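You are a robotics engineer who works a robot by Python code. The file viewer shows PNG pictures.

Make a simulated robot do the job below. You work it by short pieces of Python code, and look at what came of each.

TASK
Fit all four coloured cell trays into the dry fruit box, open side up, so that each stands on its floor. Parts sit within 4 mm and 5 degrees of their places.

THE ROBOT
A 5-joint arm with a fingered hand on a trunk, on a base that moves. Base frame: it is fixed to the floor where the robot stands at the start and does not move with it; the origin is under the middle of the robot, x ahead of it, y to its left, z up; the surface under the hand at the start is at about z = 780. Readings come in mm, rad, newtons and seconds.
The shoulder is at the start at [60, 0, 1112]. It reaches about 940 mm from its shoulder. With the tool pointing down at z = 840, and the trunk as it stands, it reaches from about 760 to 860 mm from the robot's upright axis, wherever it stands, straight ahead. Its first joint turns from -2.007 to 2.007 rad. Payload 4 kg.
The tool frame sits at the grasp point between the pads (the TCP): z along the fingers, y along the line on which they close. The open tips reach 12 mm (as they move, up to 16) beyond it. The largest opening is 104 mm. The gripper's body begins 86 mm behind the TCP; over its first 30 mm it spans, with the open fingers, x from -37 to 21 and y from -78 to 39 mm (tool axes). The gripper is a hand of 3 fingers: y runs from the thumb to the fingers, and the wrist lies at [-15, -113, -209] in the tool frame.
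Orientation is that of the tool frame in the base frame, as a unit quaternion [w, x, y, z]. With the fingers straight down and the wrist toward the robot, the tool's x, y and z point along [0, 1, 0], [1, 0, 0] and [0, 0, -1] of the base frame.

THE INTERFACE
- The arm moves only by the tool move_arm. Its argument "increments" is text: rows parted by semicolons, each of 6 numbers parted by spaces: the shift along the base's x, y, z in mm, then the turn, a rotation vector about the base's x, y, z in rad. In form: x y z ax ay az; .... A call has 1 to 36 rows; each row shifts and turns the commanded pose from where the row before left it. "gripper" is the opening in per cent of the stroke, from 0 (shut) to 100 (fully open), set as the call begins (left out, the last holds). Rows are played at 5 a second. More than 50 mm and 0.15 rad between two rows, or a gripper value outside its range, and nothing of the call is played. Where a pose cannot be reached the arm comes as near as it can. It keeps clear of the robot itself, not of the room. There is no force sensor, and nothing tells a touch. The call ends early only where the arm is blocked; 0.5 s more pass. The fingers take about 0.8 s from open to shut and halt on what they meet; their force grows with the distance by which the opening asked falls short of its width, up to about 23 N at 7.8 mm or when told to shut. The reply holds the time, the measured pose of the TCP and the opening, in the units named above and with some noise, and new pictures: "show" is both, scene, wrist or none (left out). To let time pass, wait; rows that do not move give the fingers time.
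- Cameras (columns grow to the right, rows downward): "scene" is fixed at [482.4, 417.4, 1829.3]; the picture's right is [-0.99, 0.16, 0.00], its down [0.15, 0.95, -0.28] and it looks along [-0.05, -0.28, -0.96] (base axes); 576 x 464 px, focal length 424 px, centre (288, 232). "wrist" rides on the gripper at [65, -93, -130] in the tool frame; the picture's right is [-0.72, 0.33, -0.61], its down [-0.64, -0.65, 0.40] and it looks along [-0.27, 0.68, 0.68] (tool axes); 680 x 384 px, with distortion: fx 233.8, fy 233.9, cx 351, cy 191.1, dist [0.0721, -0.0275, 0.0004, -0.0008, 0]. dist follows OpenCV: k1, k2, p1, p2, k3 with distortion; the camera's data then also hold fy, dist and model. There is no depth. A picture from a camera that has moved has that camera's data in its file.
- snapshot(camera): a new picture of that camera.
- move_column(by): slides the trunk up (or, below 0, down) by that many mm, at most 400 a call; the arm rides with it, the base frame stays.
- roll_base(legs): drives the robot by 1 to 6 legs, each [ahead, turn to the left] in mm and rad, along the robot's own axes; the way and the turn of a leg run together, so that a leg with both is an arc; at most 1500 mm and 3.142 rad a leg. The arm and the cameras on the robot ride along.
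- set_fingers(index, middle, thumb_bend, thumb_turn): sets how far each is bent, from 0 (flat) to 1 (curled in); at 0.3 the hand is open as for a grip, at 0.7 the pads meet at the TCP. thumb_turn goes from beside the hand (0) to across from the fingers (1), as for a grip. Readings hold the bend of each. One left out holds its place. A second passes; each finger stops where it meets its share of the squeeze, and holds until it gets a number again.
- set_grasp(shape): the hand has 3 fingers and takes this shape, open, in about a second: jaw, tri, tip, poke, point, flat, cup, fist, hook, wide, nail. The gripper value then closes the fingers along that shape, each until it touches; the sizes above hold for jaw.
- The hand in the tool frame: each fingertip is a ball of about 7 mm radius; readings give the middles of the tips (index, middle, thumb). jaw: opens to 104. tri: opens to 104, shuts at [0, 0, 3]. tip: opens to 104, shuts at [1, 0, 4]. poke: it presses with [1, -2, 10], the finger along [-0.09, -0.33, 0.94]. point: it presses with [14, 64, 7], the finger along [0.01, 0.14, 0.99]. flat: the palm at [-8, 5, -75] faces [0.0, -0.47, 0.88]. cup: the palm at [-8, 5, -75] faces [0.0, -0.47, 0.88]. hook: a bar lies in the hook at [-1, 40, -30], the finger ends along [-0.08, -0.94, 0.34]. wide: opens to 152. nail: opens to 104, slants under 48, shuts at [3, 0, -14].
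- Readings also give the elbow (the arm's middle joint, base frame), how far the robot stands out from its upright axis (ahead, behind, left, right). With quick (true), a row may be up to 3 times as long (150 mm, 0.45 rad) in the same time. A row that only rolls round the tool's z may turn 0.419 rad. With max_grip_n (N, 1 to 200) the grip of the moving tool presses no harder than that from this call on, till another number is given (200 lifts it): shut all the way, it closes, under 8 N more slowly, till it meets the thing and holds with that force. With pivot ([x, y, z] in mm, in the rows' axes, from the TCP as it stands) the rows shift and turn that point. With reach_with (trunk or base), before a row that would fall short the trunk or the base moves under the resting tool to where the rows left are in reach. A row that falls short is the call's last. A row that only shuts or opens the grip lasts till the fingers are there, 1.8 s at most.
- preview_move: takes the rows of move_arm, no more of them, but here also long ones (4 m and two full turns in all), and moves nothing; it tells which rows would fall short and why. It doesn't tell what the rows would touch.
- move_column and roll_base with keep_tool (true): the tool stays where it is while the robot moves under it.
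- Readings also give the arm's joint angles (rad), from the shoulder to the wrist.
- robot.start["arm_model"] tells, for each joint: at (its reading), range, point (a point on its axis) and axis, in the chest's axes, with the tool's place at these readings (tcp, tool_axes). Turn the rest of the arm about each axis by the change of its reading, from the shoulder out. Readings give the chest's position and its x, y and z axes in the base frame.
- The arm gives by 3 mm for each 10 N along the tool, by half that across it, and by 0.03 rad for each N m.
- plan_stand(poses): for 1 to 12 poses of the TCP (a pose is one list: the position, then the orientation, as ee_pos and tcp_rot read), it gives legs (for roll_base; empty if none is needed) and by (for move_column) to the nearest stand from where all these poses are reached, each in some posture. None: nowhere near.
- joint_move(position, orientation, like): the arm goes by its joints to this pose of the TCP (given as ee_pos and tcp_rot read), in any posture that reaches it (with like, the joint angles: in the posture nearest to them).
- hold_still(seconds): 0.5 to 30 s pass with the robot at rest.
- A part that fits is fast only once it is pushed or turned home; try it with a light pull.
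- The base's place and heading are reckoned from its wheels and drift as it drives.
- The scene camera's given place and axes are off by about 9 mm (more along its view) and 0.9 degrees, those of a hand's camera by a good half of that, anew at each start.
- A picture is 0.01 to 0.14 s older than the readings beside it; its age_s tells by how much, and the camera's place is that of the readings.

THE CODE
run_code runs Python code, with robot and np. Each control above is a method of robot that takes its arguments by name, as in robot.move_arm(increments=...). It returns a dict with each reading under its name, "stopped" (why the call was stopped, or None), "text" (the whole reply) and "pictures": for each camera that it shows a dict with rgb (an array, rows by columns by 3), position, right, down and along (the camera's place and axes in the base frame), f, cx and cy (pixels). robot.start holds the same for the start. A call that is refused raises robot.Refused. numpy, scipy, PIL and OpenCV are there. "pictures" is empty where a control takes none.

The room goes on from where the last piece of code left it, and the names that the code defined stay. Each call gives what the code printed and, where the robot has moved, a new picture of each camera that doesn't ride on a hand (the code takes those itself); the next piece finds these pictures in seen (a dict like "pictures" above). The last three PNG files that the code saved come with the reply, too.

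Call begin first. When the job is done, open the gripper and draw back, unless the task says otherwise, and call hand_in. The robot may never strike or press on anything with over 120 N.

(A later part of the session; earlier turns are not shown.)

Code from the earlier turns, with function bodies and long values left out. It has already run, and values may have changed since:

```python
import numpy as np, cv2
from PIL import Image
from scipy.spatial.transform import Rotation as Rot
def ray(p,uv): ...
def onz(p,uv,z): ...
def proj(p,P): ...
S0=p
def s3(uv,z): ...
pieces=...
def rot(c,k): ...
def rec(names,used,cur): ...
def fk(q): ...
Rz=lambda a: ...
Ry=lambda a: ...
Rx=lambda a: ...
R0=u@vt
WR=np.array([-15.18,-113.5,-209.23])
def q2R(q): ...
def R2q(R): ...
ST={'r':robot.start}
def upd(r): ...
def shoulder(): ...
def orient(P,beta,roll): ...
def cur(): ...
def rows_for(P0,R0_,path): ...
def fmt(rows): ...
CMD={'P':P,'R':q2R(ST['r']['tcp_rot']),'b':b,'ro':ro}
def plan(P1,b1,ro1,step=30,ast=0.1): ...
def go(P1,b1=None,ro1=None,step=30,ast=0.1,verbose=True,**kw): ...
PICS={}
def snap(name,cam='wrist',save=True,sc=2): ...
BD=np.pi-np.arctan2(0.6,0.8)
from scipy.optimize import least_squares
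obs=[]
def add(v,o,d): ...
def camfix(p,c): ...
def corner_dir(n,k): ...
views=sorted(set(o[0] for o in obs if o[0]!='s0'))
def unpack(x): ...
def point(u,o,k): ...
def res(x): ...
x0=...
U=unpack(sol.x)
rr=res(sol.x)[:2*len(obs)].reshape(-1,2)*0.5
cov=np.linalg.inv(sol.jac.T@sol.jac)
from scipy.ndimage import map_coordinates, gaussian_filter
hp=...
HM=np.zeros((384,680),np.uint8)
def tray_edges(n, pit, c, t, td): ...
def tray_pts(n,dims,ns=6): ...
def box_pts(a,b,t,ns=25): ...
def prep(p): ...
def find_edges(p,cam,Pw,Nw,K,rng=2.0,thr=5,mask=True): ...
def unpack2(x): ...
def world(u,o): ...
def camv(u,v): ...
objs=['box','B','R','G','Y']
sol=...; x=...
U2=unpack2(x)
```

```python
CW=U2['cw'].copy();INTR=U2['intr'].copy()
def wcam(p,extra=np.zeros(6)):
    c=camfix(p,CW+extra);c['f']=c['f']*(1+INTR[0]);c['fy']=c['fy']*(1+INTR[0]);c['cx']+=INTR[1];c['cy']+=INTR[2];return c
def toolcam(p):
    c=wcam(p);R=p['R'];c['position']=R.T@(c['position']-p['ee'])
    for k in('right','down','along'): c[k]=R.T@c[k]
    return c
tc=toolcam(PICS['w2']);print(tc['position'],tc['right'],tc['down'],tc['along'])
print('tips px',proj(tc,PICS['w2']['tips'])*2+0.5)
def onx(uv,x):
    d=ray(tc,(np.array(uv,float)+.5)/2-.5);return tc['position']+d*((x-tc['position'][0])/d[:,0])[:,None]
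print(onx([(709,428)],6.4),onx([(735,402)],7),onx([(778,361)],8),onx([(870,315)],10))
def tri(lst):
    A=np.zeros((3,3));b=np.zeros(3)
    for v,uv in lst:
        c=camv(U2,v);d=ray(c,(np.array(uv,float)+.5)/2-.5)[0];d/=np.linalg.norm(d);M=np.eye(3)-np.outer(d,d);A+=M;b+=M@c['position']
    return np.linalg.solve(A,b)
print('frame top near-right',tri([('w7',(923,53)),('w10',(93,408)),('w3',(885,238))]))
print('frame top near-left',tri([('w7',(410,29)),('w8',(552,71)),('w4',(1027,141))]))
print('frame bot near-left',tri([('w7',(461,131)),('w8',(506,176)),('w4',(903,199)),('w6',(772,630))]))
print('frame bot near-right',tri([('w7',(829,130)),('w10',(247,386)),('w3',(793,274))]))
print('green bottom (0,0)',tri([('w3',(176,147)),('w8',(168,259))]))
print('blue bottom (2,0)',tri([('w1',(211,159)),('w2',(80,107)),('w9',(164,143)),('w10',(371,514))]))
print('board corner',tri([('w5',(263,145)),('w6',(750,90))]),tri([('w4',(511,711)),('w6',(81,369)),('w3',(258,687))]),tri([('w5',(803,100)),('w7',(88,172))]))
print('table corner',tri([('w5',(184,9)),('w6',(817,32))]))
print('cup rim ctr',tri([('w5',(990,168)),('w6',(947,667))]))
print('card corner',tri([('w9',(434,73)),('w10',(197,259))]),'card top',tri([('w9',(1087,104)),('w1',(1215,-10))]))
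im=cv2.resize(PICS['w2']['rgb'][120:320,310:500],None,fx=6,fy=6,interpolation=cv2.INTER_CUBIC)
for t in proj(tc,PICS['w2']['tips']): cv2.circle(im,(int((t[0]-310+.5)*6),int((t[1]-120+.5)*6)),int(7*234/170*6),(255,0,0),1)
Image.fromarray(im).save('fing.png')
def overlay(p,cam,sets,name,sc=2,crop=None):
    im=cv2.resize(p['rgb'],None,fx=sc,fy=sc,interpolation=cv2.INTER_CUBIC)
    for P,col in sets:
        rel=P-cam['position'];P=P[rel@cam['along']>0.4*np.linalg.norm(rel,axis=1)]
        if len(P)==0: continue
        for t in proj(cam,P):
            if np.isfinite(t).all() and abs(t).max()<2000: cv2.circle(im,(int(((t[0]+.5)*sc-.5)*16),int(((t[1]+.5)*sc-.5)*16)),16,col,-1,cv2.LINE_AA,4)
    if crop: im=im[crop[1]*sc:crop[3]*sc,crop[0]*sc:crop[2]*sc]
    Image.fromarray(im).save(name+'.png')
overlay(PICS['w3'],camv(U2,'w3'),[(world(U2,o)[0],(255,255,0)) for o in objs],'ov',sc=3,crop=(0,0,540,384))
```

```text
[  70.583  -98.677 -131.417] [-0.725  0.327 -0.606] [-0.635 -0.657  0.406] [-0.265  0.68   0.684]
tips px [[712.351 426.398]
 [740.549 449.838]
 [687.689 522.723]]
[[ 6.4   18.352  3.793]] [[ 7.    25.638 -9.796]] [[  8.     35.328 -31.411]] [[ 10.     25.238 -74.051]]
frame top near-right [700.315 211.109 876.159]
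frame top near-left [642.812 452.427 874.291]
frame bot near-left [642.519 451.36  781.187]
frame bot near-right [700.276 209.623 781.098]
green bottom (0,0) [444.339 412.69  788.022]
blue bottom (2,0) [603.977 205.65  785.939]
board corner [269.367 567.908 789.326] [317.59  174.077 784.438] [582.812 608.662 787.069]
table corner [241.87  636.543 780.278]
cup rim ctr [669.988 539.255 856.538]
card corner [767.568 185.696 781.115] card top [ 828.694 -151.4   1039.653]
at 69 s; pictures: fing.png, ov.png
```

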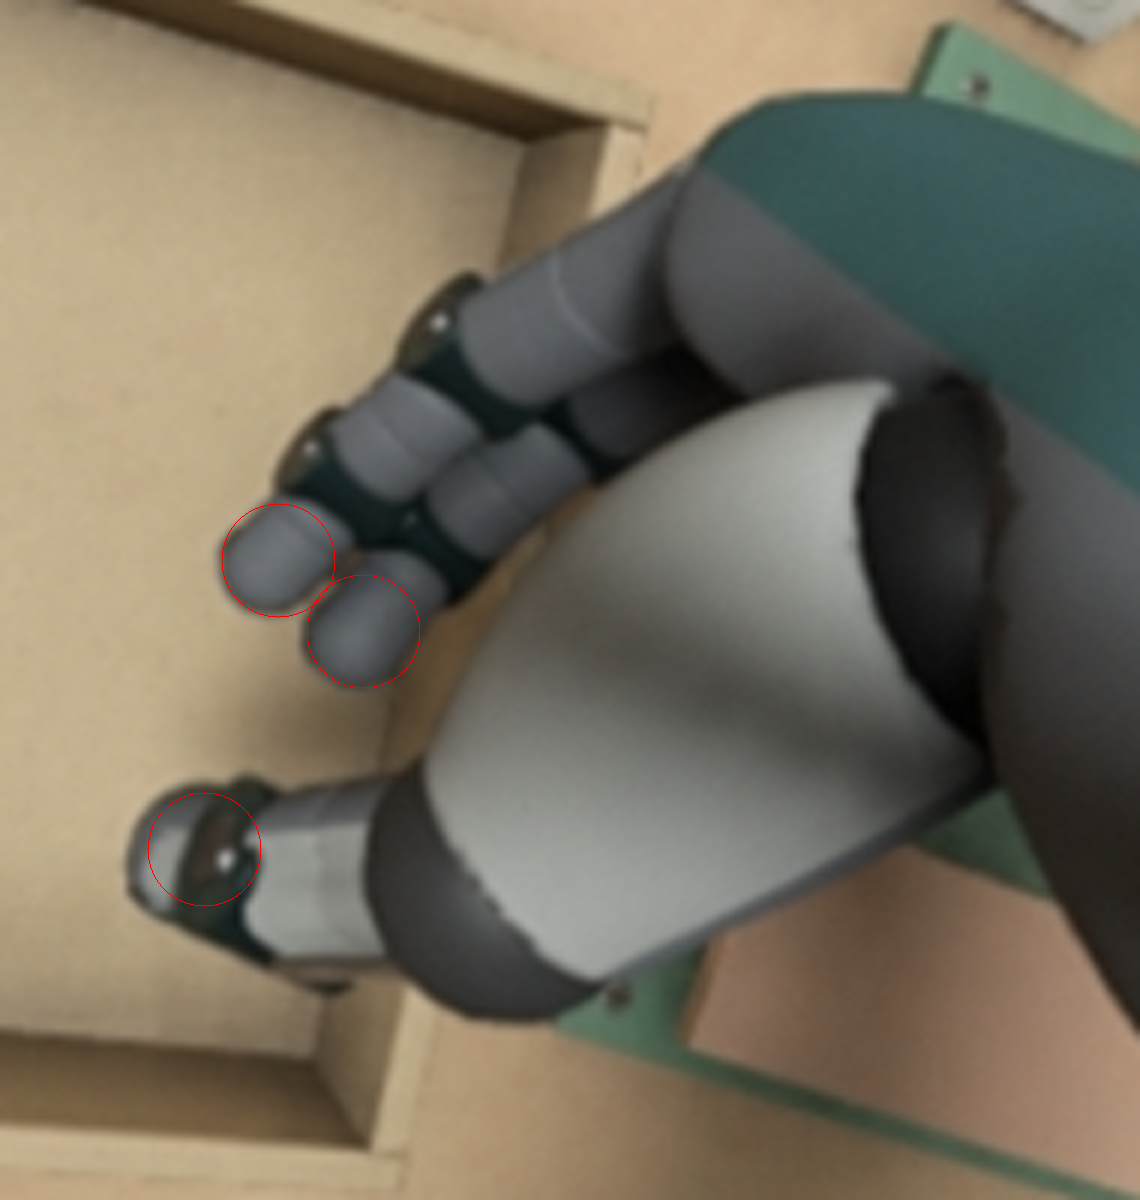

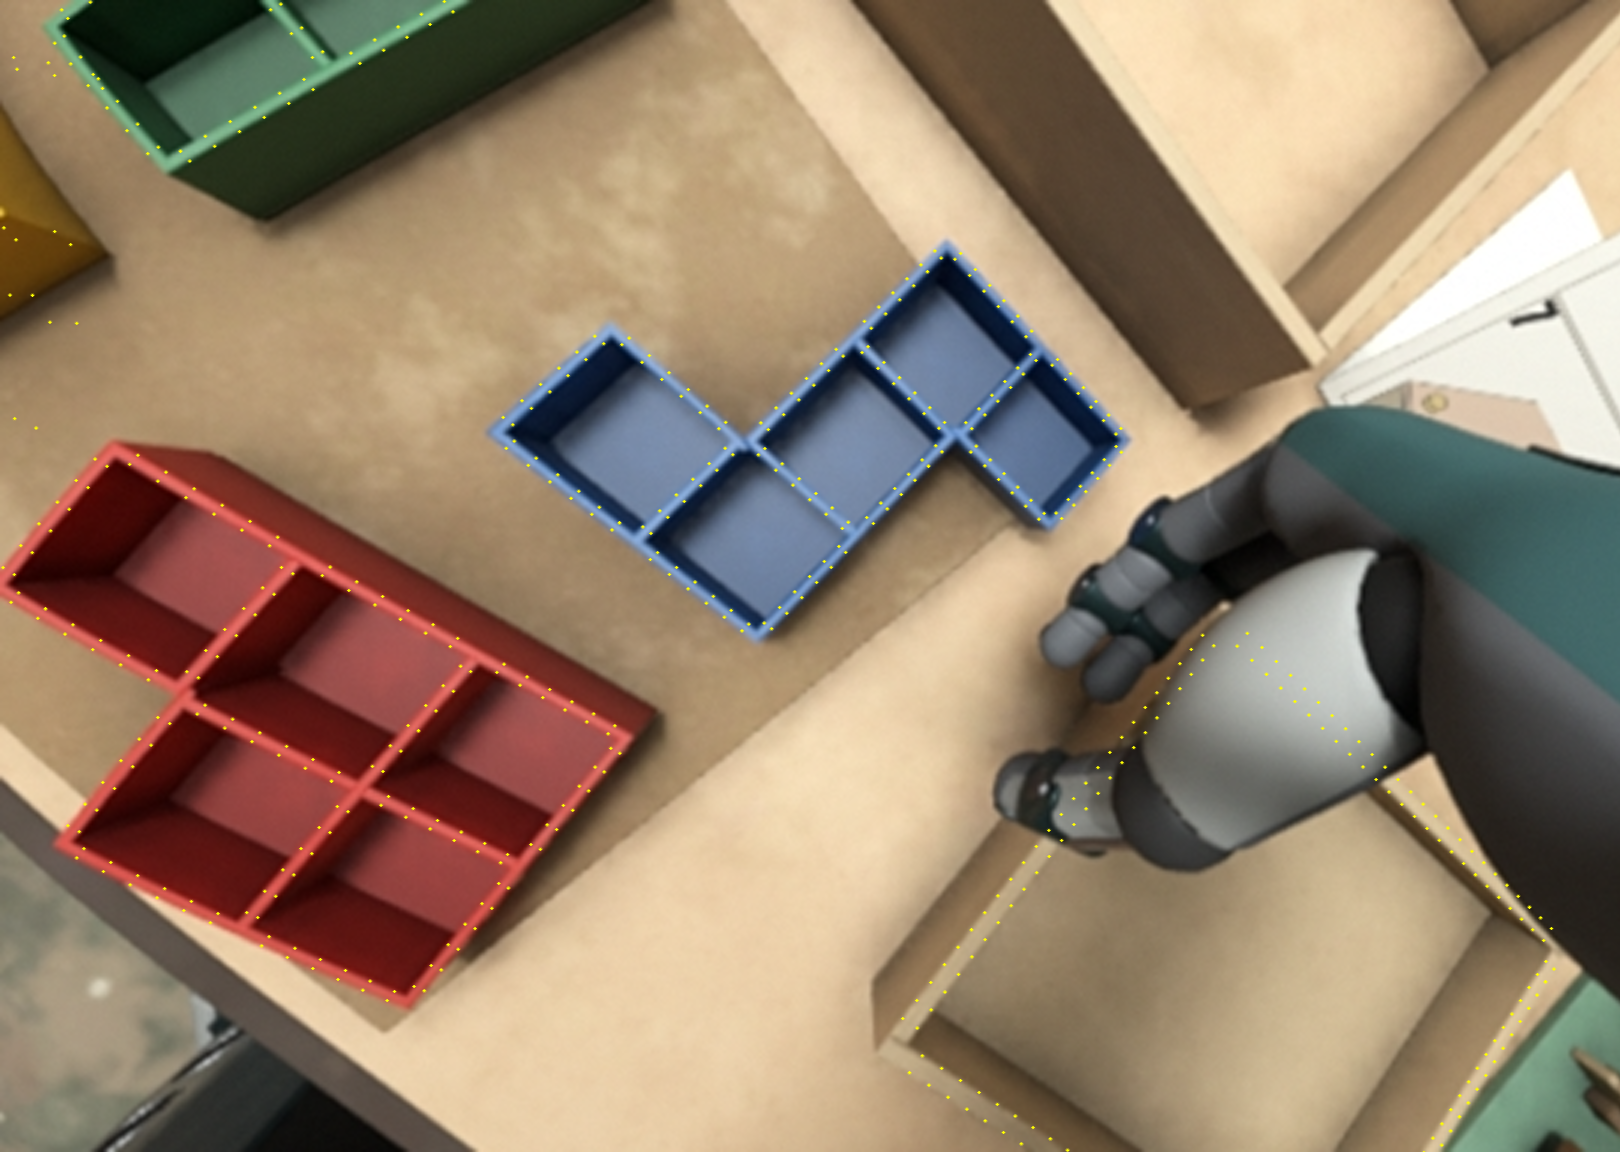

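```python
def camv(u,v):
    c=camfix(PICS[v],u['cw']+u['dv'][v]);I=u['intr'];c['f']=c['f']*(1+I[0]);c['fy']=c['fy']*(1+I[0]);c['cx']+=I[1];c['cy']+=I[2]
    if len(I)>3: c['dist']=c['dist']+np.r_[I[3:7],0]
    return c
def unpack3(x):
    return dict(cw=x[:6],box=x[6:9],bd=x[9:13],td=x[13:17],zt=x[17],T={n:x[18+3*i:21+3*i] for i,n in enumerate('BRGY')},intr=x[30:37],dv={v:x[37+6*i:43+6*i] for i,v in enumerate(views)})
x3=np.r_[x[:33],0,0,0,0,x[33:]]
def fov(cam,P):
    rel=P-cam['position'];z=rel@cam['along'];return np.hypot(rel@cam['right'],rel@cam['down'])<1.45*z
for it,rng in enumerate([3,2,1.5]):
    u=unpack3(x3);M=[];Wd={o:world(u,o) for o in objs}
    for v in views:
        cam=camv(u,v)
        for o in objs:
            with np.errstate(all='ignore'): ok,e,n2=find_edges(PICS[v],cam,*Wd[o],rng=rng)
            ok&=fov(cam,Wd[o][0])
            if ok.sum()>10: M.append((v,o,ok,e[ok],n2[ok]))
    def res3(x):
        u=unpack3(x);Wd={o:world(u,o)[0] for o in objs};cams={v:camv(u,v) for v in views};r=[]
        for v,o,ok,e,n2 in M: r.append(((proj(cams[v],Wd[o][ok])-e)*n2).sum(1)/0.4)
        r.append(u['cw']/[4,4,4,.008,.008,.008]);r.append(u['intr']/[.01,2,2,.02,.02,.002,.002])
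        for v in views: r.append(u['dv'][v]/np.array([.3,.3,.3,.0015,.0015,.0015])*2)
        return np.concatenate(r)
    sol=least_squares(res3,x3,loss='soft_l1',x_scale='jac',max_nfev=15);x3=sol.x
    n=sum(len(m[3]) for m in M);print(it,n,np.median(np.abs(res3(x3)[:n]))*0.4)
U3=unpack3(x3);np.set_printoptions(precision=4)
for k,v in U3.items(): print(k,v)
r_=res3(x3)*0.4;k=0
for m in M:
    print(m[0],m[1],len(m[3]),'%.2f'%np.median(np.abs(r_[k:k+len(m[3])])),end=' | ');k+=len(m[3])
overlay(PICS['w3'],camv(U3,'w3'),[(world(U3,o)[0],(255,255,0)) for o in objs],'ov',sc=3,crop=(0,0,540,384))
ims=[cv2.resize(PICS[v]['rgb'][y:y+90,x_:x_+110],None,fx=5,fy=5,interpolation=cv2.INTER_CUBIC) for v,x_,y in [('w2',0,0),('w9',30,0),('w10',110,205)]]
Image.fromarray((255*(np.hstack(ims)/255.)**0.6).astype(np.uint8)).save('z.png')
```

```text
0 4132 0.16518694370747045
1 4089 0.15509503631011384
2 4056 0.15202483025188818
cw [-4.614  -2.3752 -6.3808 -0.0015 -0.006   0.0082]
box [587.0504 -22.9059   0.2936]
bd [200.9205 251.3601   7.1608 820.7405]
td [49.9429  0.4799  3.0805  3.0145]
zt 823.7660961874733
T {'B': array([506.4438, 177.2597,   0.2682]), 'R': array([354.0737, 185.0517,   0.3637]), 'G': array([442.9604, 411.497 ,   0.1274]), 'Y': array([305.763 , 414.5715,   0.061 ])}
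intr [ 0.0012  0.0693 -1.3161  0.0023 -0.0003 -0.0006  0.0006]
dv {'w1': array([ 0.0303,  0.0454, -1.5729, -0.0001, -0.0005, -0.0007]), 'w10': array([ 0.0354,  0.0687,  0.4436, -0.0008,  0.0021,  0.0011]), 'w2': array([ 0.2162,  0.0495, -0.1891, -0.0004,  0.0003, -0.0003]), 'w3': array([-1.5631, -0.0984,  0.2695,  0.0016, -0.0002, -0.0007]), 'w4': array([ 0.1893, -0.0754, -0.1025,  0.0003,  0.0012, -0.0014]), 'w5': array([ 0.0873, -0.4079, -0.2745,  0.0007, -0.0003,  0.0006]), 'w6': array([-0.4684,  0.0337, -0.0457,  0.0008, -0.0004, -0.0006]), 'w7': array([-0.0854,  0.056 ,  0.8395,  0.0002,  0.0006,  0.0005]), 'w8': array([ 0.2537,  1.0773, -0.0374, -0.0017, -0.0002,  0.0012]), 'w9': array([-0.7881, -0.1325,  0.3442, -0.0006, -0.0018,  0.0004])}
w1 box 155 0.17 | w1 B 43 0.18 | w10 box 135 0.12 | w10 B 142 0.17 | w2 box 151 0.19 | w3 box 76 0.18 | w3 B 191 0.17 | w3 R 178 0.16 | w3 G 29 0.35 | w4 box 53 0.33 | w4 R 165 0.08 | w4 G 163 0.14 | w4 Y 150 0.07 | w5 B 113 0.23 | w5 R 153 0.11 | w5 G 131 0.16 | w5 Y 192 0.07 | w6 B 123 0.12 | w6 R 180 0.11 | w6 G 25 0.16 | w6 Y 181 0.13 | w7 box 93 0.22 | w7 B 127 0.12 | w7 R 100 0.18 | w7 G 192 0.22 | w7 Y 174 0.13 | w8 box 58 0.11 | w8 B 169 0.22 | w8 R 101 0.49 | w8 G 152 0.25 | w9 box 145 0.20 | w9 B 16 0.13 |
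at 69 s; pictures: ov.png, z.png
```

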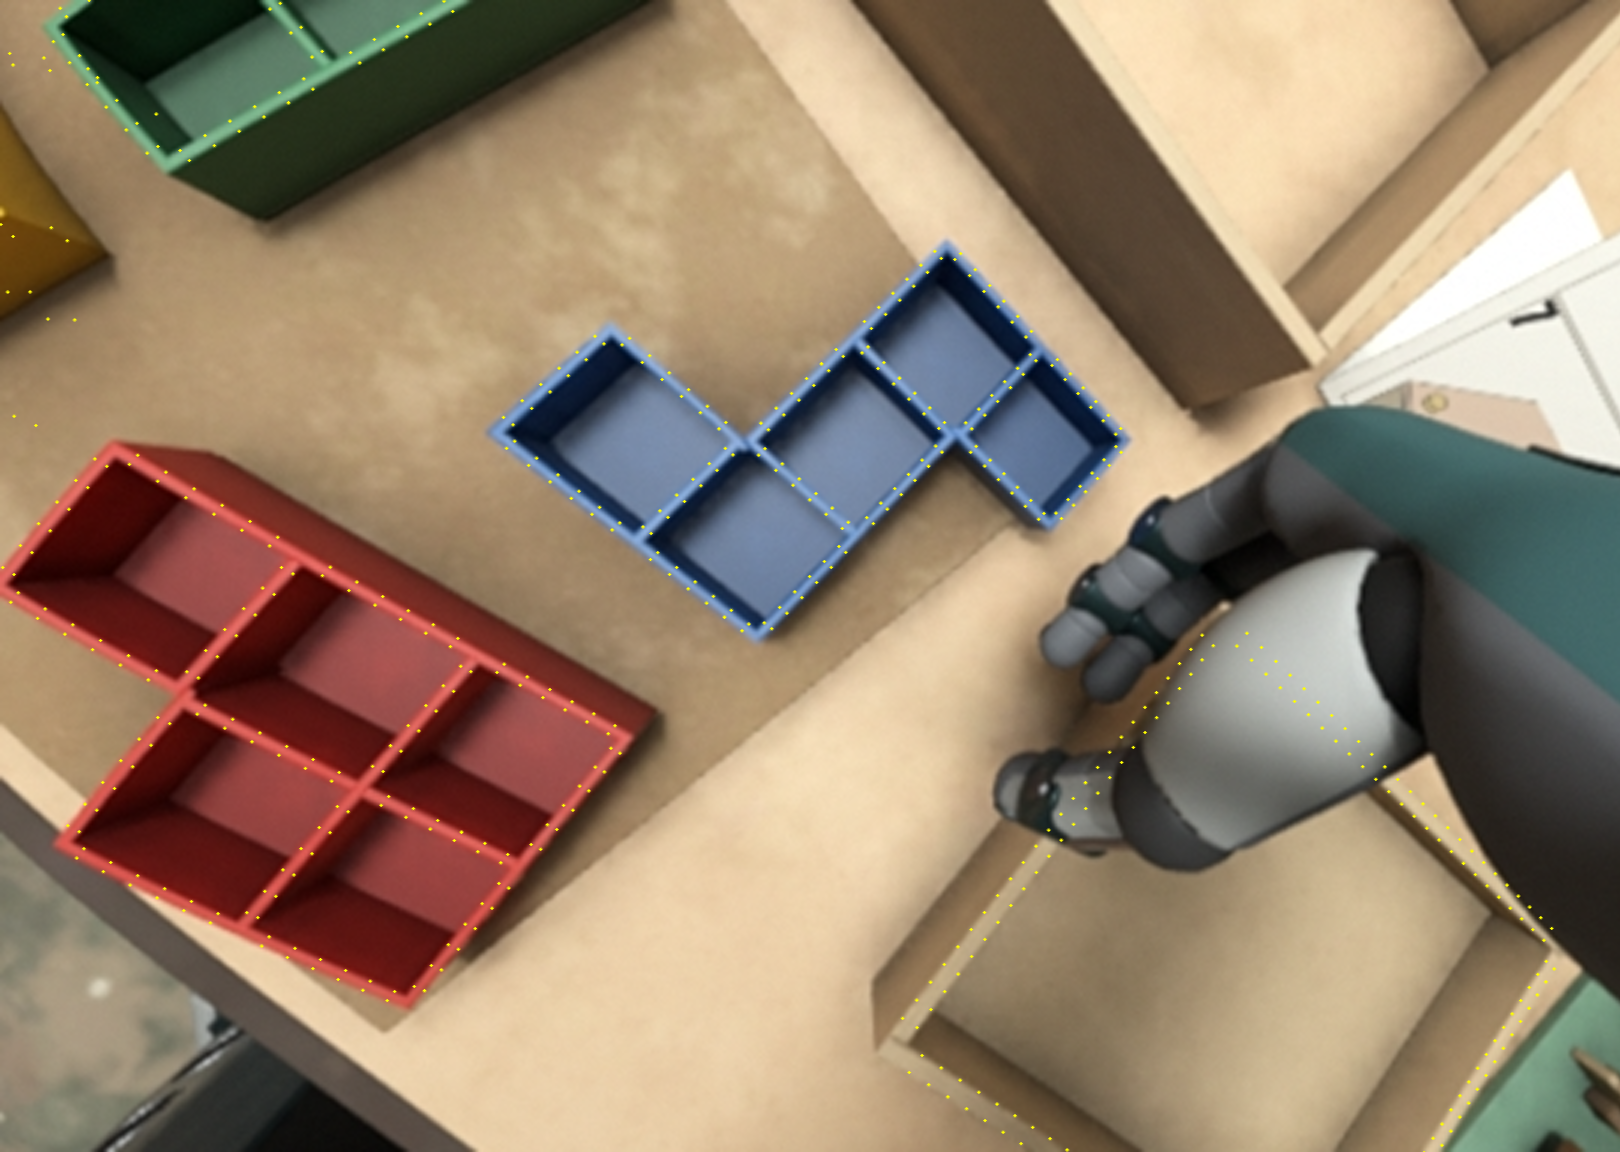

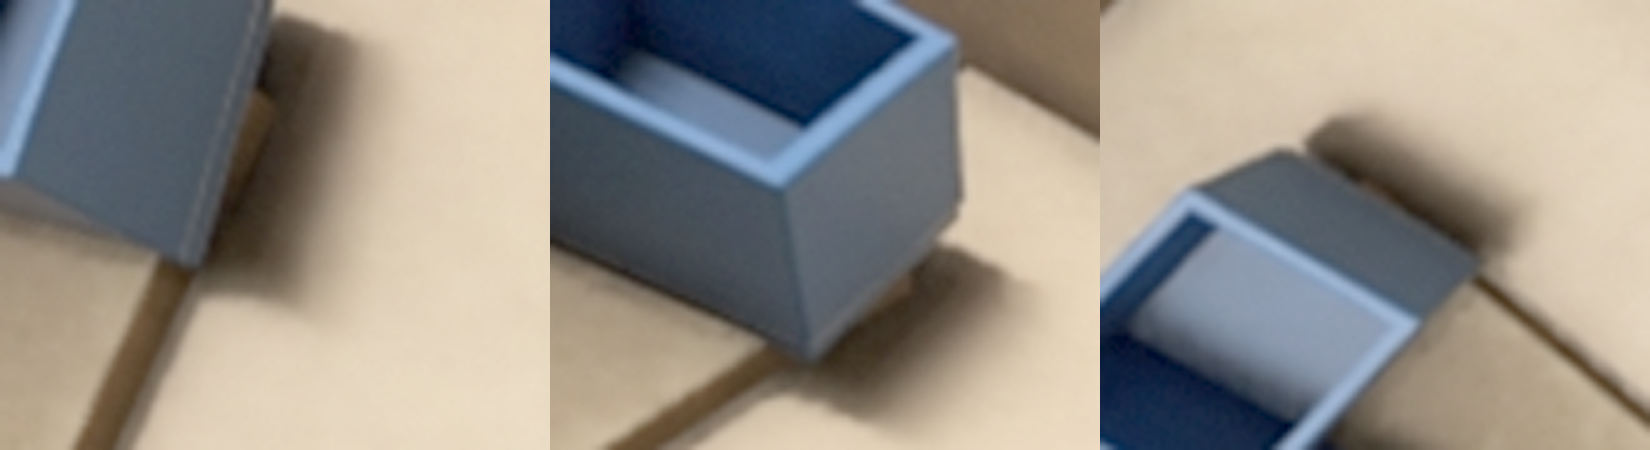

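```python
def sync():
    P,b,ro=cur();CMD.update(P=P,R=q2R(ST['r']['tcp_rot']),b=b,ro=ro)
go([500,0,1000],np.pi,0)
r=upd(robot.roll_base(legs=[[-60,0],[0,-1.05],[115,0],[0,0.70]],keep_tool=True))
print(r['text'])
print({k:v for k,v in r['pictures']['scene'].items() if k!='rgb'})
```

```text
t 72.6 at [500.1, 1.6, 999.6] err [ 0.1  1.6 -0.4] [ 0.0195 -0.0574 -0.0523] gap 25.4 q [0.031, 0.394, 0.0, 1.799, 0.0, 0.949, 0.003] chest [1.3, -0.6, 1111.9]
time: 91.6
ee_pos: [498.2, 5.5, 999.6]
tcp_rot: [-0.228, 0.678, 0.662, -0.224]
finger_gap: 25.4
shape: jaw
bend: [0.6, 0.6, 0.6, 1.0]
fingertips: [[5.4, 20.0, 3.6], [-10.9, 20.4, 3.8], [0.0, -21.8, 2.6]]
joint angles: [-0.571, 0.442, 0.0, 1.726, 0.0, 0.977, 0.251]
elbow: [229.4, -82.1, 1406.1]
trunk travel left (down, up): [-625.0, 365.0]
robot x, y, heading: [-4.1, -96.8, -0.345]
stands out: [532.0, 286.0, 352.0, 326.0]
chest position: [-3.2, -101.4, 1112.6]
chest axes: [[0.9421, -0.3353, -0.0001], [0.3353, 0.9421, -0.0001], [0.0001, 0.0001, 1.0]]
{'position': array([ 482.4,  417.4, 1829.3]), 'right': array([-0.9869,  0.1616,  0.    ]), 'down': array([ 0.155 ,  0.9466, -0.2828]), 'along': array([-0.0457, -0.2791, -0.9592]), 'f': 424.0, 'cx': 288.0, 'cy': 232.0, 'age_s': 0.045}
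at 92 s; pictures: scene
```

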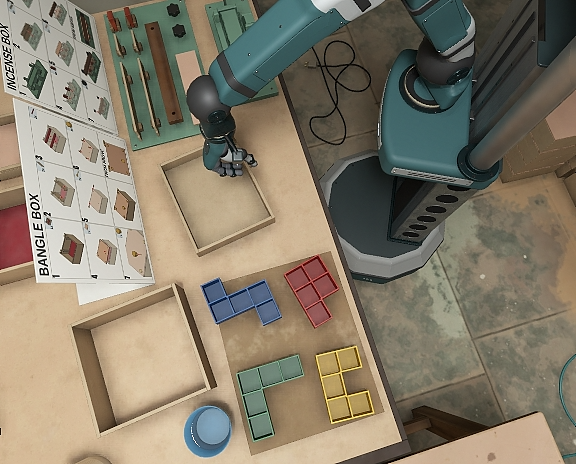

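```python
np.set_printoptions(precision=2)
CW=U3['cw'].copy();INTR=U3['intr'].copy()
def wcam(p,extra=np.zeros(6)):
    c=camfix(p,CW+extra);I=INTR;c['f']=c['f']*(1+I[0]);c['fy']=c['fy']*(1+I[0]);c['cx']+=I[1];c['cy']+=I[2];c['dist']=c['dist']+np.r_[I[3:7],0];return c
def cam_of(p): return wcam(p) if 'dist' in p else camfix(p,CS)
CS=U['cs'].copy()
TD=U3['td'].copy();BDIM=U3['bd'][:3].copy();ZT=U3['zt'];ZB=U3['bd'][3]
MODEL={n:tray_pts(n,TD) for n in 'BRGY'};MODEL['box']=box_pts(*BDIM)
def T4(x,y,z,yaw):
    T=np.eye(4);T[:3,:3]=Rz(yaw);T[:3,3]=[x,y,z];return T
def app(T,P): return np.atleast_2d(P)@T[:3,:3].T+T[:3,3]
def desc(T):
    e=Rot.from_matrix(T[:3,:3]).as_euler('ZYX',degrees=True);return 'xyz %s yaw %.2f pitch %.2f roll %.2f'%(T[:3,3],*e)
POSE={n:T4(*U3['T'][n][:2],ZT,U3['T'][n][2]) for n in 'BRGY'};POSE['box']=T4(*U3['box'][:2],ZB,U3['box'][2])
def pert(T,d,c):
    D=np.eye(4);R=Rot.from_rotvec(d[3:]).as_matrix();D[:3,:3]=R;D[:3,3]=c-R@c+d[:3];return D@T
def fit(o,pics,T0,dof=(0,1,5),rngs=(5,3,2,1.5),verbose=True,keep=None,prior=None):
    if isinstance(pics,dict): pics=[pics]
    P,N,K=MODEL[o];T=T0.copy();cams=[cam_of(p) for p in pics];dof=list(dof)
    for rng in rngs:
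        Pw=app(T,P);Nw=N@T[:3,:3].T;c=Pw.mean(0);M=[]
        for p,cam in zip(pics,cams):
            with np.errstate(all='ignore'): ok,e,n2=find_edges(p,cam,Pw,Nw,K,rng=rng)
            ok&=fov(cam,Pw)
            if keep is not None: ok&=keep(p,cam,Pw)
            if ok.any(): M.append((cam,ok,e[ok],n2[ok]))
        def f(v):
            d=np.zeros(6);d[dof]=v;Pw=app(pert(T,d,c),P)
            return np.concatenate([((proj(cam,Pw[ok])-e)*n2).sum(1) for cam,ok,e,n2 in M]+[v*np.array([.01,.01,.01,1,1,1])[dof]])
        s=least_squares(f,np.zeros(len(dof)),loss='cauchy',f_scale=0.15*rng+0.1,x_scale=np.array([1,1,1,.01,.01,.01])[dof])
        d=np.zeros(6);d[dof]=s.x;T=pert(T,d,c)
    r=np.abs(s.fun[:-len(dof)]);FIT['n']=len(r);FIT['inl']=(r<0.5).sum();FIT['med']=np.median(r)
    if verbose: print(o,desc(T),'n',len(r),'inl',(r<0.5).sum(),'med %.2f'%np.median(r))
    return T
FIT={}
def gfit(o,pics,T0,dof=(0,1,5),sx=4,sa=0.0,**kw):
    best=None;c=app(T0,MODEL[o][0]).mean(0)
    for a in ([0,-sa,sa] if sa else [0]):
      for dx,dy in [(0,0),(sx,sx),(-sx,sx),(sx,-sx),(-sx,-sx)]:
        try: T=fit(o,pics,pert(T0,np.array([dx,dy,0,0,0,a]),c),dof,verbose=False,**kw)
        except Exception as ex: continue
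        if best is None or FIT['inl']>best[0]: best=(FIT['inl'],T)
    kw.pop('rngs',None)
    return fit(o,pics,best[1],dof,rngs=(1.5,),**kw)
def show(p,name,items=None,sc=2,crop=None):
    items=items or POSE
    overlay(p,cam_of(p),[(app(T,MODEL[o][0]),(255,0,255)) for o,T in items.items()],name,sc=sc,crop=crop)
sync()
go([590,-80,930],np.pi,0);robot.hold_still(seconds=0.5);p=snap('w11',save=False)
print('old',desc(POSE['box']))
T=gfit('box',p,POSE['box']);T=fit('box',p,T,dof=range(6),rngs=(2,1.5))
go([540,180,930],np.pi,0);robot.hold_still(seconds=0.5);p2=snap('w12',save=False)
for o in 'BR': print('old',desc(POSE[o]));gfit(o,p2,POSE[o])
show(p,'ov1');show(p2,'ov2')
print(ST['r']['robot x, y, heading'],ST['r']['chest position'])
```

```text
t 93.2 at [589.4, -79.3, 929.8] err [-0.6  0.7 -0.2] [-0.02 -0.16 -0.06] gap 25.4 q [-0.393, 0.752, 0.0, 1.419, 0.0, 0.969, 0.002] chest [-3.4, -101.4, 1112.6]
old xyz [587.05 -22.91 820.74] yaw 16.82 pitch 0.00 roll 0.00
box xyz [587.71 -24.21 820.74] yaw 16.69 pitch 0.00 roll 0.00 n 151 inl 103 med 0.38
box xyz [587.28 -23.9  819.51] yaw 16.70 pitch -0.09 roll 0.06 n 149 inl 136 med 0.21
t 96.0 at [539.3, 179.6, 929.5] err [-0.7 -0.4 -0.5] [-0.03  0.23 -0.18] gap 25.4 q [-0.871, 0.852, 0.0, 1.236, 0.0, 1.058, 0.003] chest [-3.1, -101.4, 1112.6]
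old xyz [506.44 177.26 823.77] yaw 15.37 pitch 0.00 roll 0.00
B xyz [506.68 177.3  823.77] yaw 15.40 pitch 0.00 roll 0.00 n 178 inl 175 med 0.13
old xyz [354.07 185.05 823.77] yaw 20.84 pitch 0.00 roll 0.00
R xyz [354.31 185.15 823.77] yaw 20.87 pitch 0.00 roll 0.00 n 180 inl 156 med 0.16
[-4.1, -96.8, -0.345] [-3.1, -101.4, 1112.6]
at 96 s; pictures: scene, ov1.png, ov2.png
```

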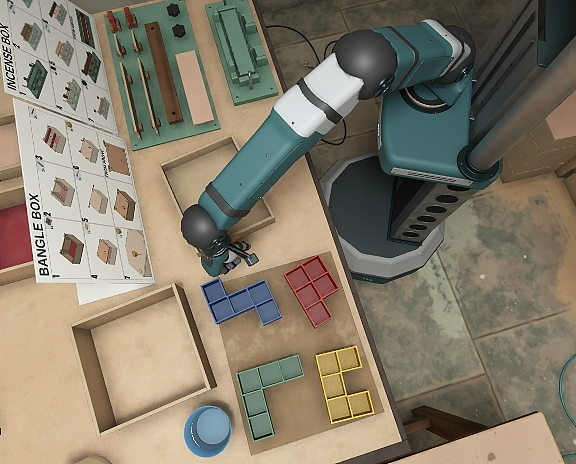

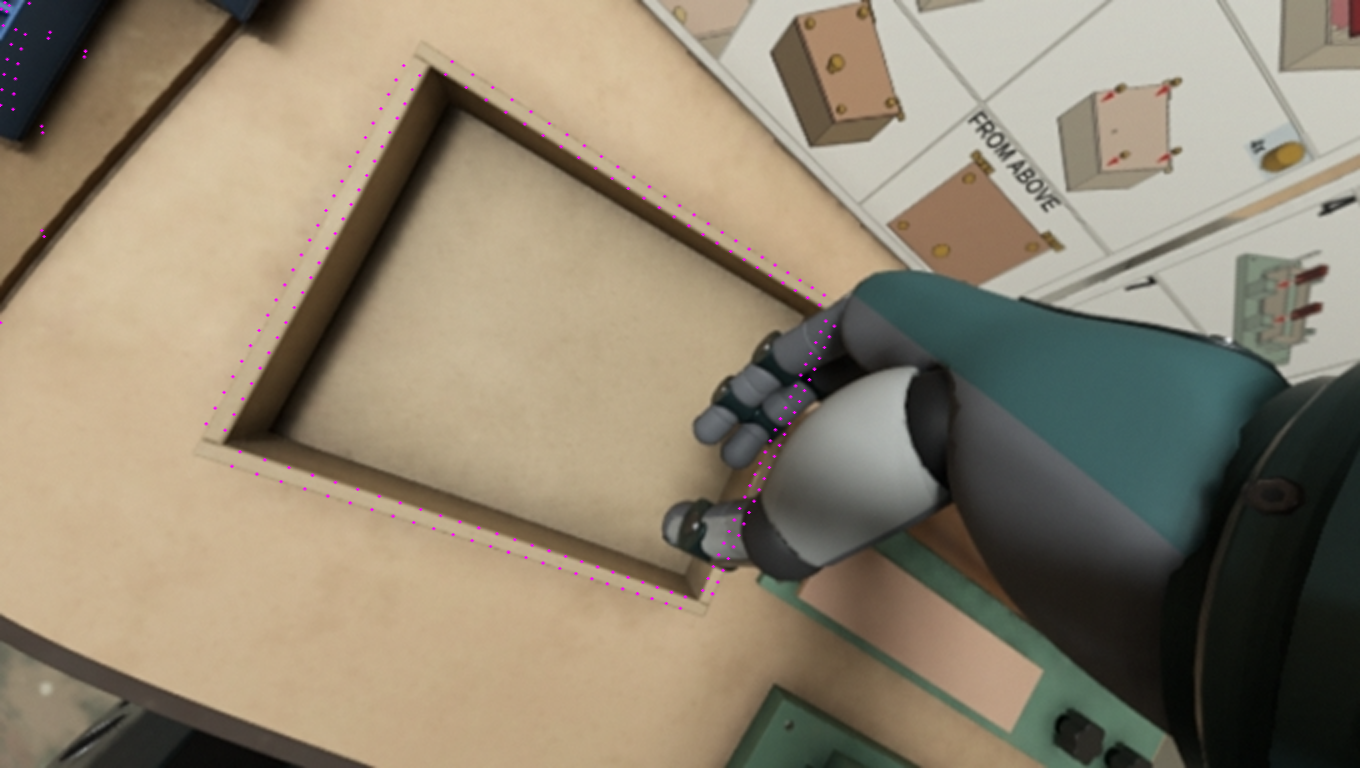

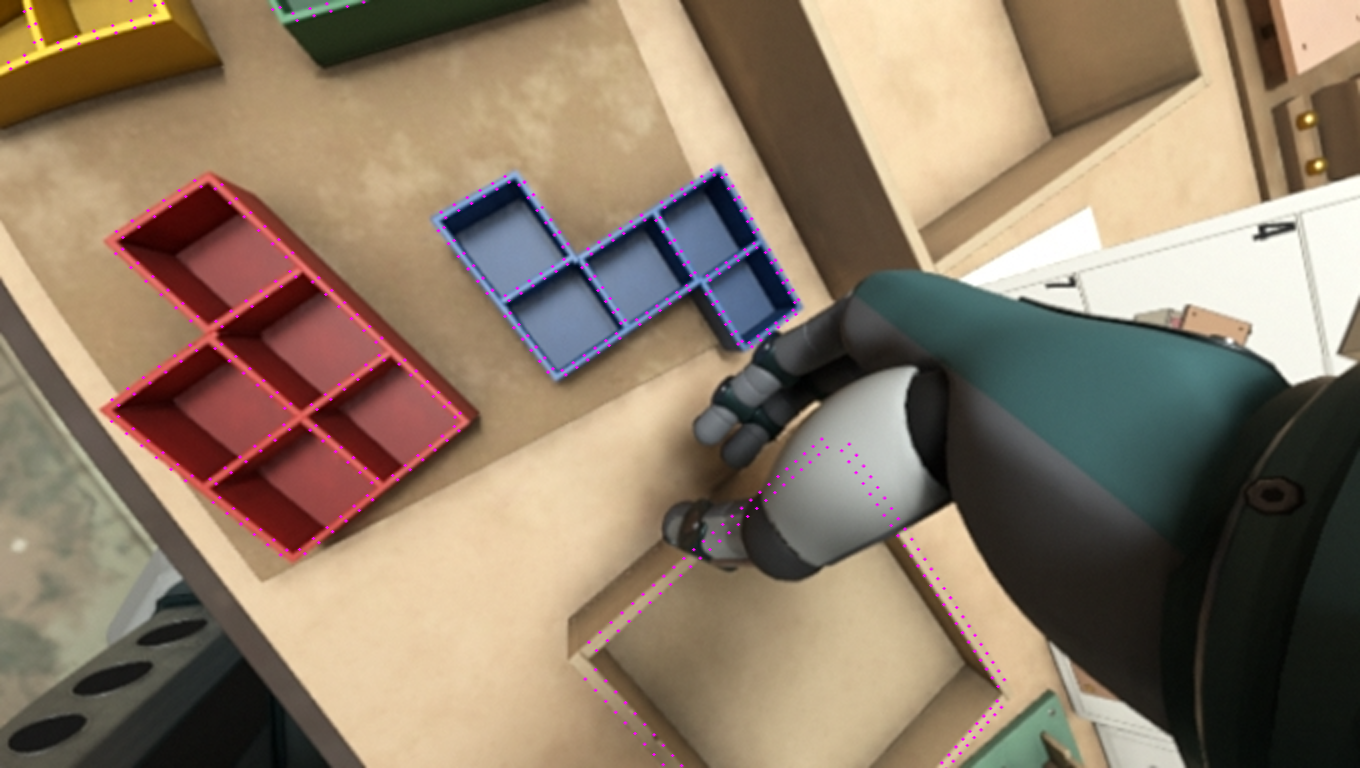

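```python
bviews=['w1','w2','w3','w4','w5','w7','w8','w9','w10','w11','w12']
xb=np.r_[587.5,-23.5,0.293,202.5,252.5,7.5,818.5]
def bcam(v): return wcam(PICS[v],U3['dv'].get(v,np.zeros(6))*(0 if v in('w1','w2','w9') else 1))
for rng in [3,2,1.5]:
    P,N,K=box_pts(*xb[3:6]);T=T4(xb[0],xb[1],xb[6],xb[2]);M=[]
    for v in bviews:
        cam=bcam(v)
        with np.errstate(all='ignore'): ok,e,n2=find_edges(PICS[v],cam,app(T,P),N@T[:3,:3].T,K,rng=rng,thr=8)
        ok&=fov(cam,app(T,P))
        if ok.sum()>5: M.append((v,cam,ok,e[ok],n2[ok]))
    def f(x):
        Pw=app(T4(x[0],x[1],x[6],x[2]),box_pts(*x[3:6])[0])
        return np.concatenate([((proj(cam,Pw[ok])-e)*n2).sum(1) for v,cam,ok,e,n2 in M])
    s=least_squares(f,xb,loss='cauchy',f_scale=0.4,x_scale='jac');xb=s.x;print(xb,np.median(np.abs(s.fun)))
k=0
for m in M:
    r_=s.fun[k:k+len(m[3])];Kk=K[m[2]];k+=len(m[3]);print(m[0],len(r_),'in %.2f out %.2f'%(np.median(np.abs(r_[Kk])) if Kk.any() else 0,np.median(np.abs(r_[~Kk])) if (~Kk).any() else 0))
Pw=app(T4(xb[0],xb[1],xb[6],xb[2]),box_pts(*xb[3:6])[0])
overlay(PICS['w12'],bcam('w12'),[(Pw,(255,0,255))],'ov1',sc=5,crop=(260,230,540,384))
overlay(PICS['w2'],bcam('w2'),[(Pw,(255,0,255))],'ov2',sc=4,crop=(60,20,440,340))
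```

```text
[587.29 -23.43   0.29 201.02 251.21   7.19 820.08] 0.2608881027317144
[587.3  -23.46   0.29 201.04 251.26   7.16 820.03] 0.24102794859588433
[587.31 -23.49   0.29 201.05 251.3    7.15 819.98] 0.2246479214156088
w1 145 in 0.11 out 0.51
w2 99 in 0.31 out 0.14
w3 75 in 0.06 out 0.39
w4 45 in 0.24 out 0.12
w5 7 in 1.07 out 0.14
w7 89 in 0.14 out 0.32
w8 49 in 0.15 out 0.14
w9 129 in 0.22 out 0.50
w10 126 in 0.10 out 0.29
w11 135 in 0.15 out 0.50
w12 68 in 0.16 out 0.37
at 96 s; pictures: ov1.png, ov2.png
```

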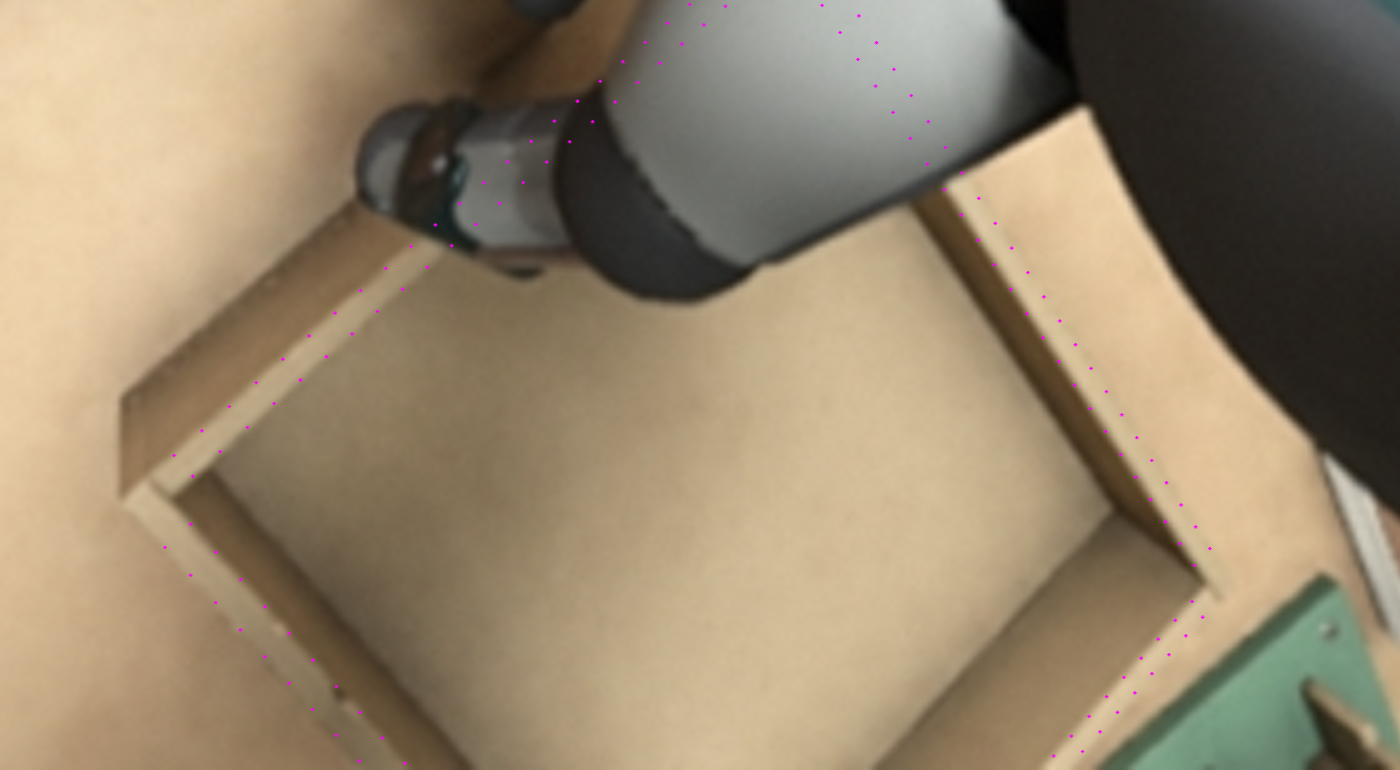

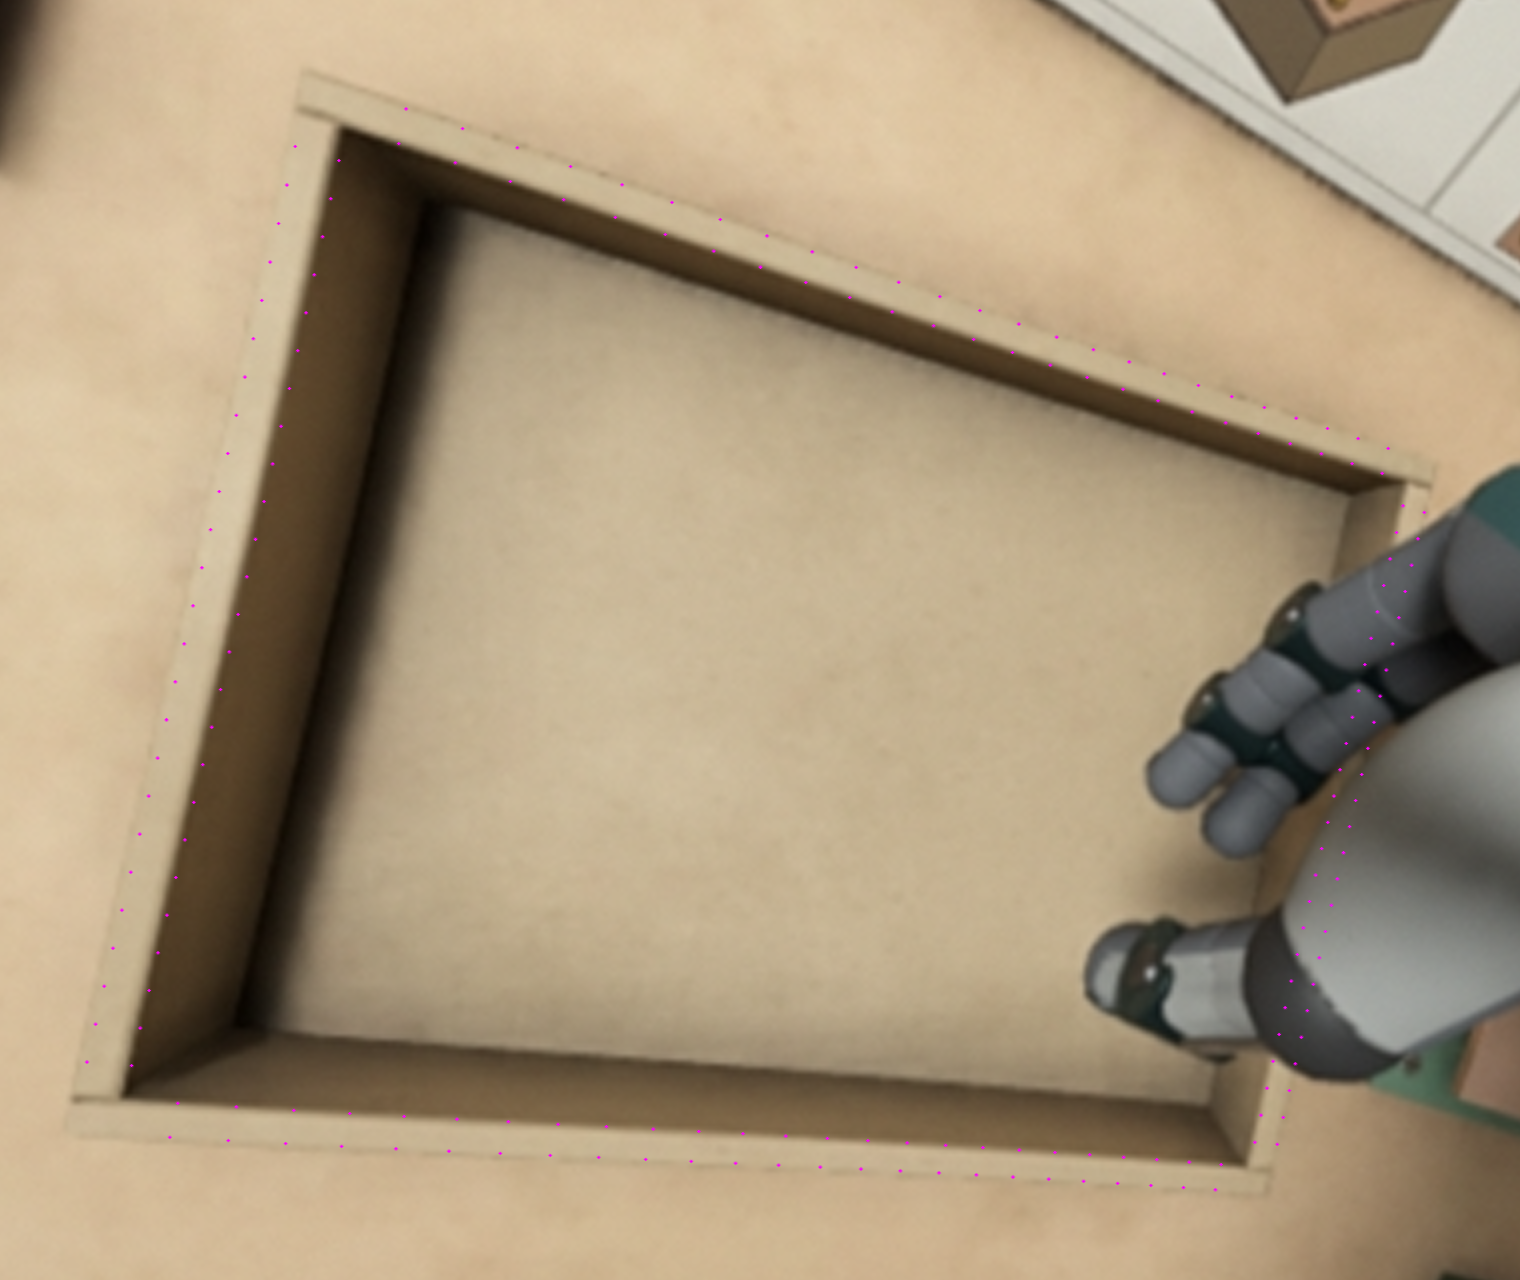

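```python
from scipy.optimize import brentq
BDIM=np.array([201.3,251.6,7.2]);ZB=820.0;MODEL['box']=box_pts(*BDIM);POSE['box']=T4(587.3,-23.5,ZB,xb[2])
AX=R0.T@np.array([0,0,1.])
D=np.pi/180
def Rdown(psi,phi=0,alpha=0):
    y=np.array([np.cos(psi),np.sin(psi),0]);z=np.array([0,0,-1.]);x=np.cross(y,z)
    return np.array([x,y,z]).T@Rx(alpha)@Ry(phi)
def offplane(P,R,sh=None):
    sh=shoulder() if sh is None else sh
    w=P+R@WR-sh;n=np.array([-w[1],w[0],0]);n/=np.linalg.norm(n);return (R@AX)@n
def phi_for(P,psi,sh=None): return brentq(lambda f:offplane(P,Rdown(psi,f),sh),-1.2,1.2)
def psi_for(P,phi,sh=None):
    s=shoulder() if sh is None else sh;az=np.arctan2(P[1]-s[1],P[0]-s[0]);return brentq(lambda a:offplane(P,Rdown(a,phi),sh),az-1.1,az+1.1)
def params(P,R):
    w=P+R@WR-shoulder();az=np.arctan2(w[1],w[0]);M=Rz(-az)@R@R0.T
    b=np.arctan2(M[0,2],M[2,2])%(2*np.pi);M2=Ry(-b)@M;return b,np.arctan2(M2[1,0],M2[0,0])
LOC={'B':T4(-50,-125,0,0),'Y':T4(0,-25,0,0),'R':T4(-100,125,0,-np.pi/2),'G':T4(-100,25,0,-np.pi/2)}
GP={'B':(75,75),'Y':(52,75),'R':(75,75),'G':(125,75)}
for n in 'BYRG':
    T=POSE['box']@LOC[n];P=app(T,np.r_[GP[n],-8])[0];f=phi_for(P,xb[2])
    P0=app(POSE[n],np.r_[GP[n],-8])[0];ps=psi_for(P0,f)
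    yaw0=np.arctan2(POSE[n][1,0],POSE[n][0,0]);h0=yaw0+(np.pi/2 if n in 'RG' else 0)
    print(n,'place',P,'phi %.1f'%(f/D),'pick',P0,'heading now %.1f need %.1f'%(h0/D,ps/D))
P0=app(POSE['B'],[75,75,-8])[0];print(phi_for(P0,15.4*D)/D,shoulder())
def play(path,verbose=True,**kw):
    rows=rows_for(CMD['P'],CMD['R'],path)
    for k in range(0,len(rows),36):
        r=upd(robot.move_arm(increments=fmt(rows[k:k+36]),**kw))
        if r['stopped']: print('STOPPED',r['text']);sync();return r
    P,R=path[-1];b,ro=params(P,R);CMD.update(P=np.array(P,float),R=R,b=b,ro=ro)
    e=np.array(r['ee_pos'])-P;er=Rot.from_matrix(q2R(r['tcp_rot'])@R.T).as_rotvec()/D
    if verbose: print('t',r['time'],'at',r['ee_pos'],'err',e,er,'gap',r['finger_gap'],'chest z',r['chest position'][2])
    return r
def goR(P,R,**kw):
    b,ro=params(np.array(P,float),R);return go(P,b,ro,**kw)
def grip(g,n=1,**kw):
    r=upd(robot.move_arm(increments='; '.join(['0 0 0 0 0 0']*n),gripper=g,**kw));print('gap',r['finger_gap'],r['fingertips'],r['ee_pos']);return r
def still(t=0.5): return upd(robot.hold_still(seconds=t))
```

```text
B place [625.71 -64.12 812.  ] phi -9.0 pick [558.89 269.45 815.77] heading now 15.4 need 48.9
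Y place [622.6   39.41 812.  ] phi -1.8 pick [353.09 492.6  815.77] heading now 3.5 need 65.2
R place [548.89  17.12 812.  ] phi -2.0 pick [397.49 281.82 815.77] heading now 110.8 need 50.8
G place [ 592.32 -126.46  812.  ] phi -13.7 pick [557.41 501.78 815.77] heading now 97.3 need 68.4
15.703037293155298 [  53.41 -121.55 1112.59]
at 96 s; pictures: none, as the robot has not moved
```

```python
def yaw(T): return np.arctan2(T[1,0],T[0,0])
Pc=app(POSE['B'],[75,75,0])[0];psi=yaw(POSE['B'])
def tcp_for(Pc,psi,dz,xoff=0.0):
    # put the tool point (-1.5,0,3.5) at dz above Pc
    P=Pc+[0,0,dz]
    for _ in range(4):
        f=phi_for(P,psi);R=Rdown(psi,f);P=Pc+[0,0,dz]-R@np.array([-1.5+xoff,0,3.5])
    return P,Rdown(psi,phi_for(P,psi)),f
grip(62)
P,R,f=tcp_for(Pc,psi,70);goR(P,R)
P,R,f=tcp_for(Pc,psi,16);goR(P,R,step=15);still();p=snap('w13',save=False)
T=gfit('B',p,POSE['B']);show(p,'ov1')
print('tips in tray frame',app(np.linalg.inv(T),p['tips']@p['R'].T+p['ee']))
```

```text
gap 65.7 [[6.0, 39.0, 4.1], [-10.9, 39.2, 4.2], [0.2, -41.2, 2.9]] [539.3, 179.5, 929.5]
t 100.4 at [561.1, 271.5, 896.9] err [ 2.34  1.57 -0.64] [ 0.16 -0.11 -0.21] gap 66.0 q [-0.956, 0.721, 0.0, 1.726, 0.0, -0.003, 0.442] chest [-3.2, -101.3, 1112.6]
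t 101.8 at [559.9, 271.3, 841.8] err [ 1.14  1.37 -1.74] [ 0.16 -0.11 -0.21] gap 66.0 q [-0.958, 0.838, 0.0, 1.707, 0.0, -0.103, 0.44] chest [-3.2, -101.3, 1112.6]
B xyz [508.2  177.34 823.77] yaw 15.24 pitch 0.00 roll 0.00 n 94 inl 80 med 0.23
tips in tray frame [[113.61  83.89  15.93]
 [113.79  67.66  11.21]
 [ 33.4   78.11  15.29]]
at 102 s; pictures: scene, ov1.png
```

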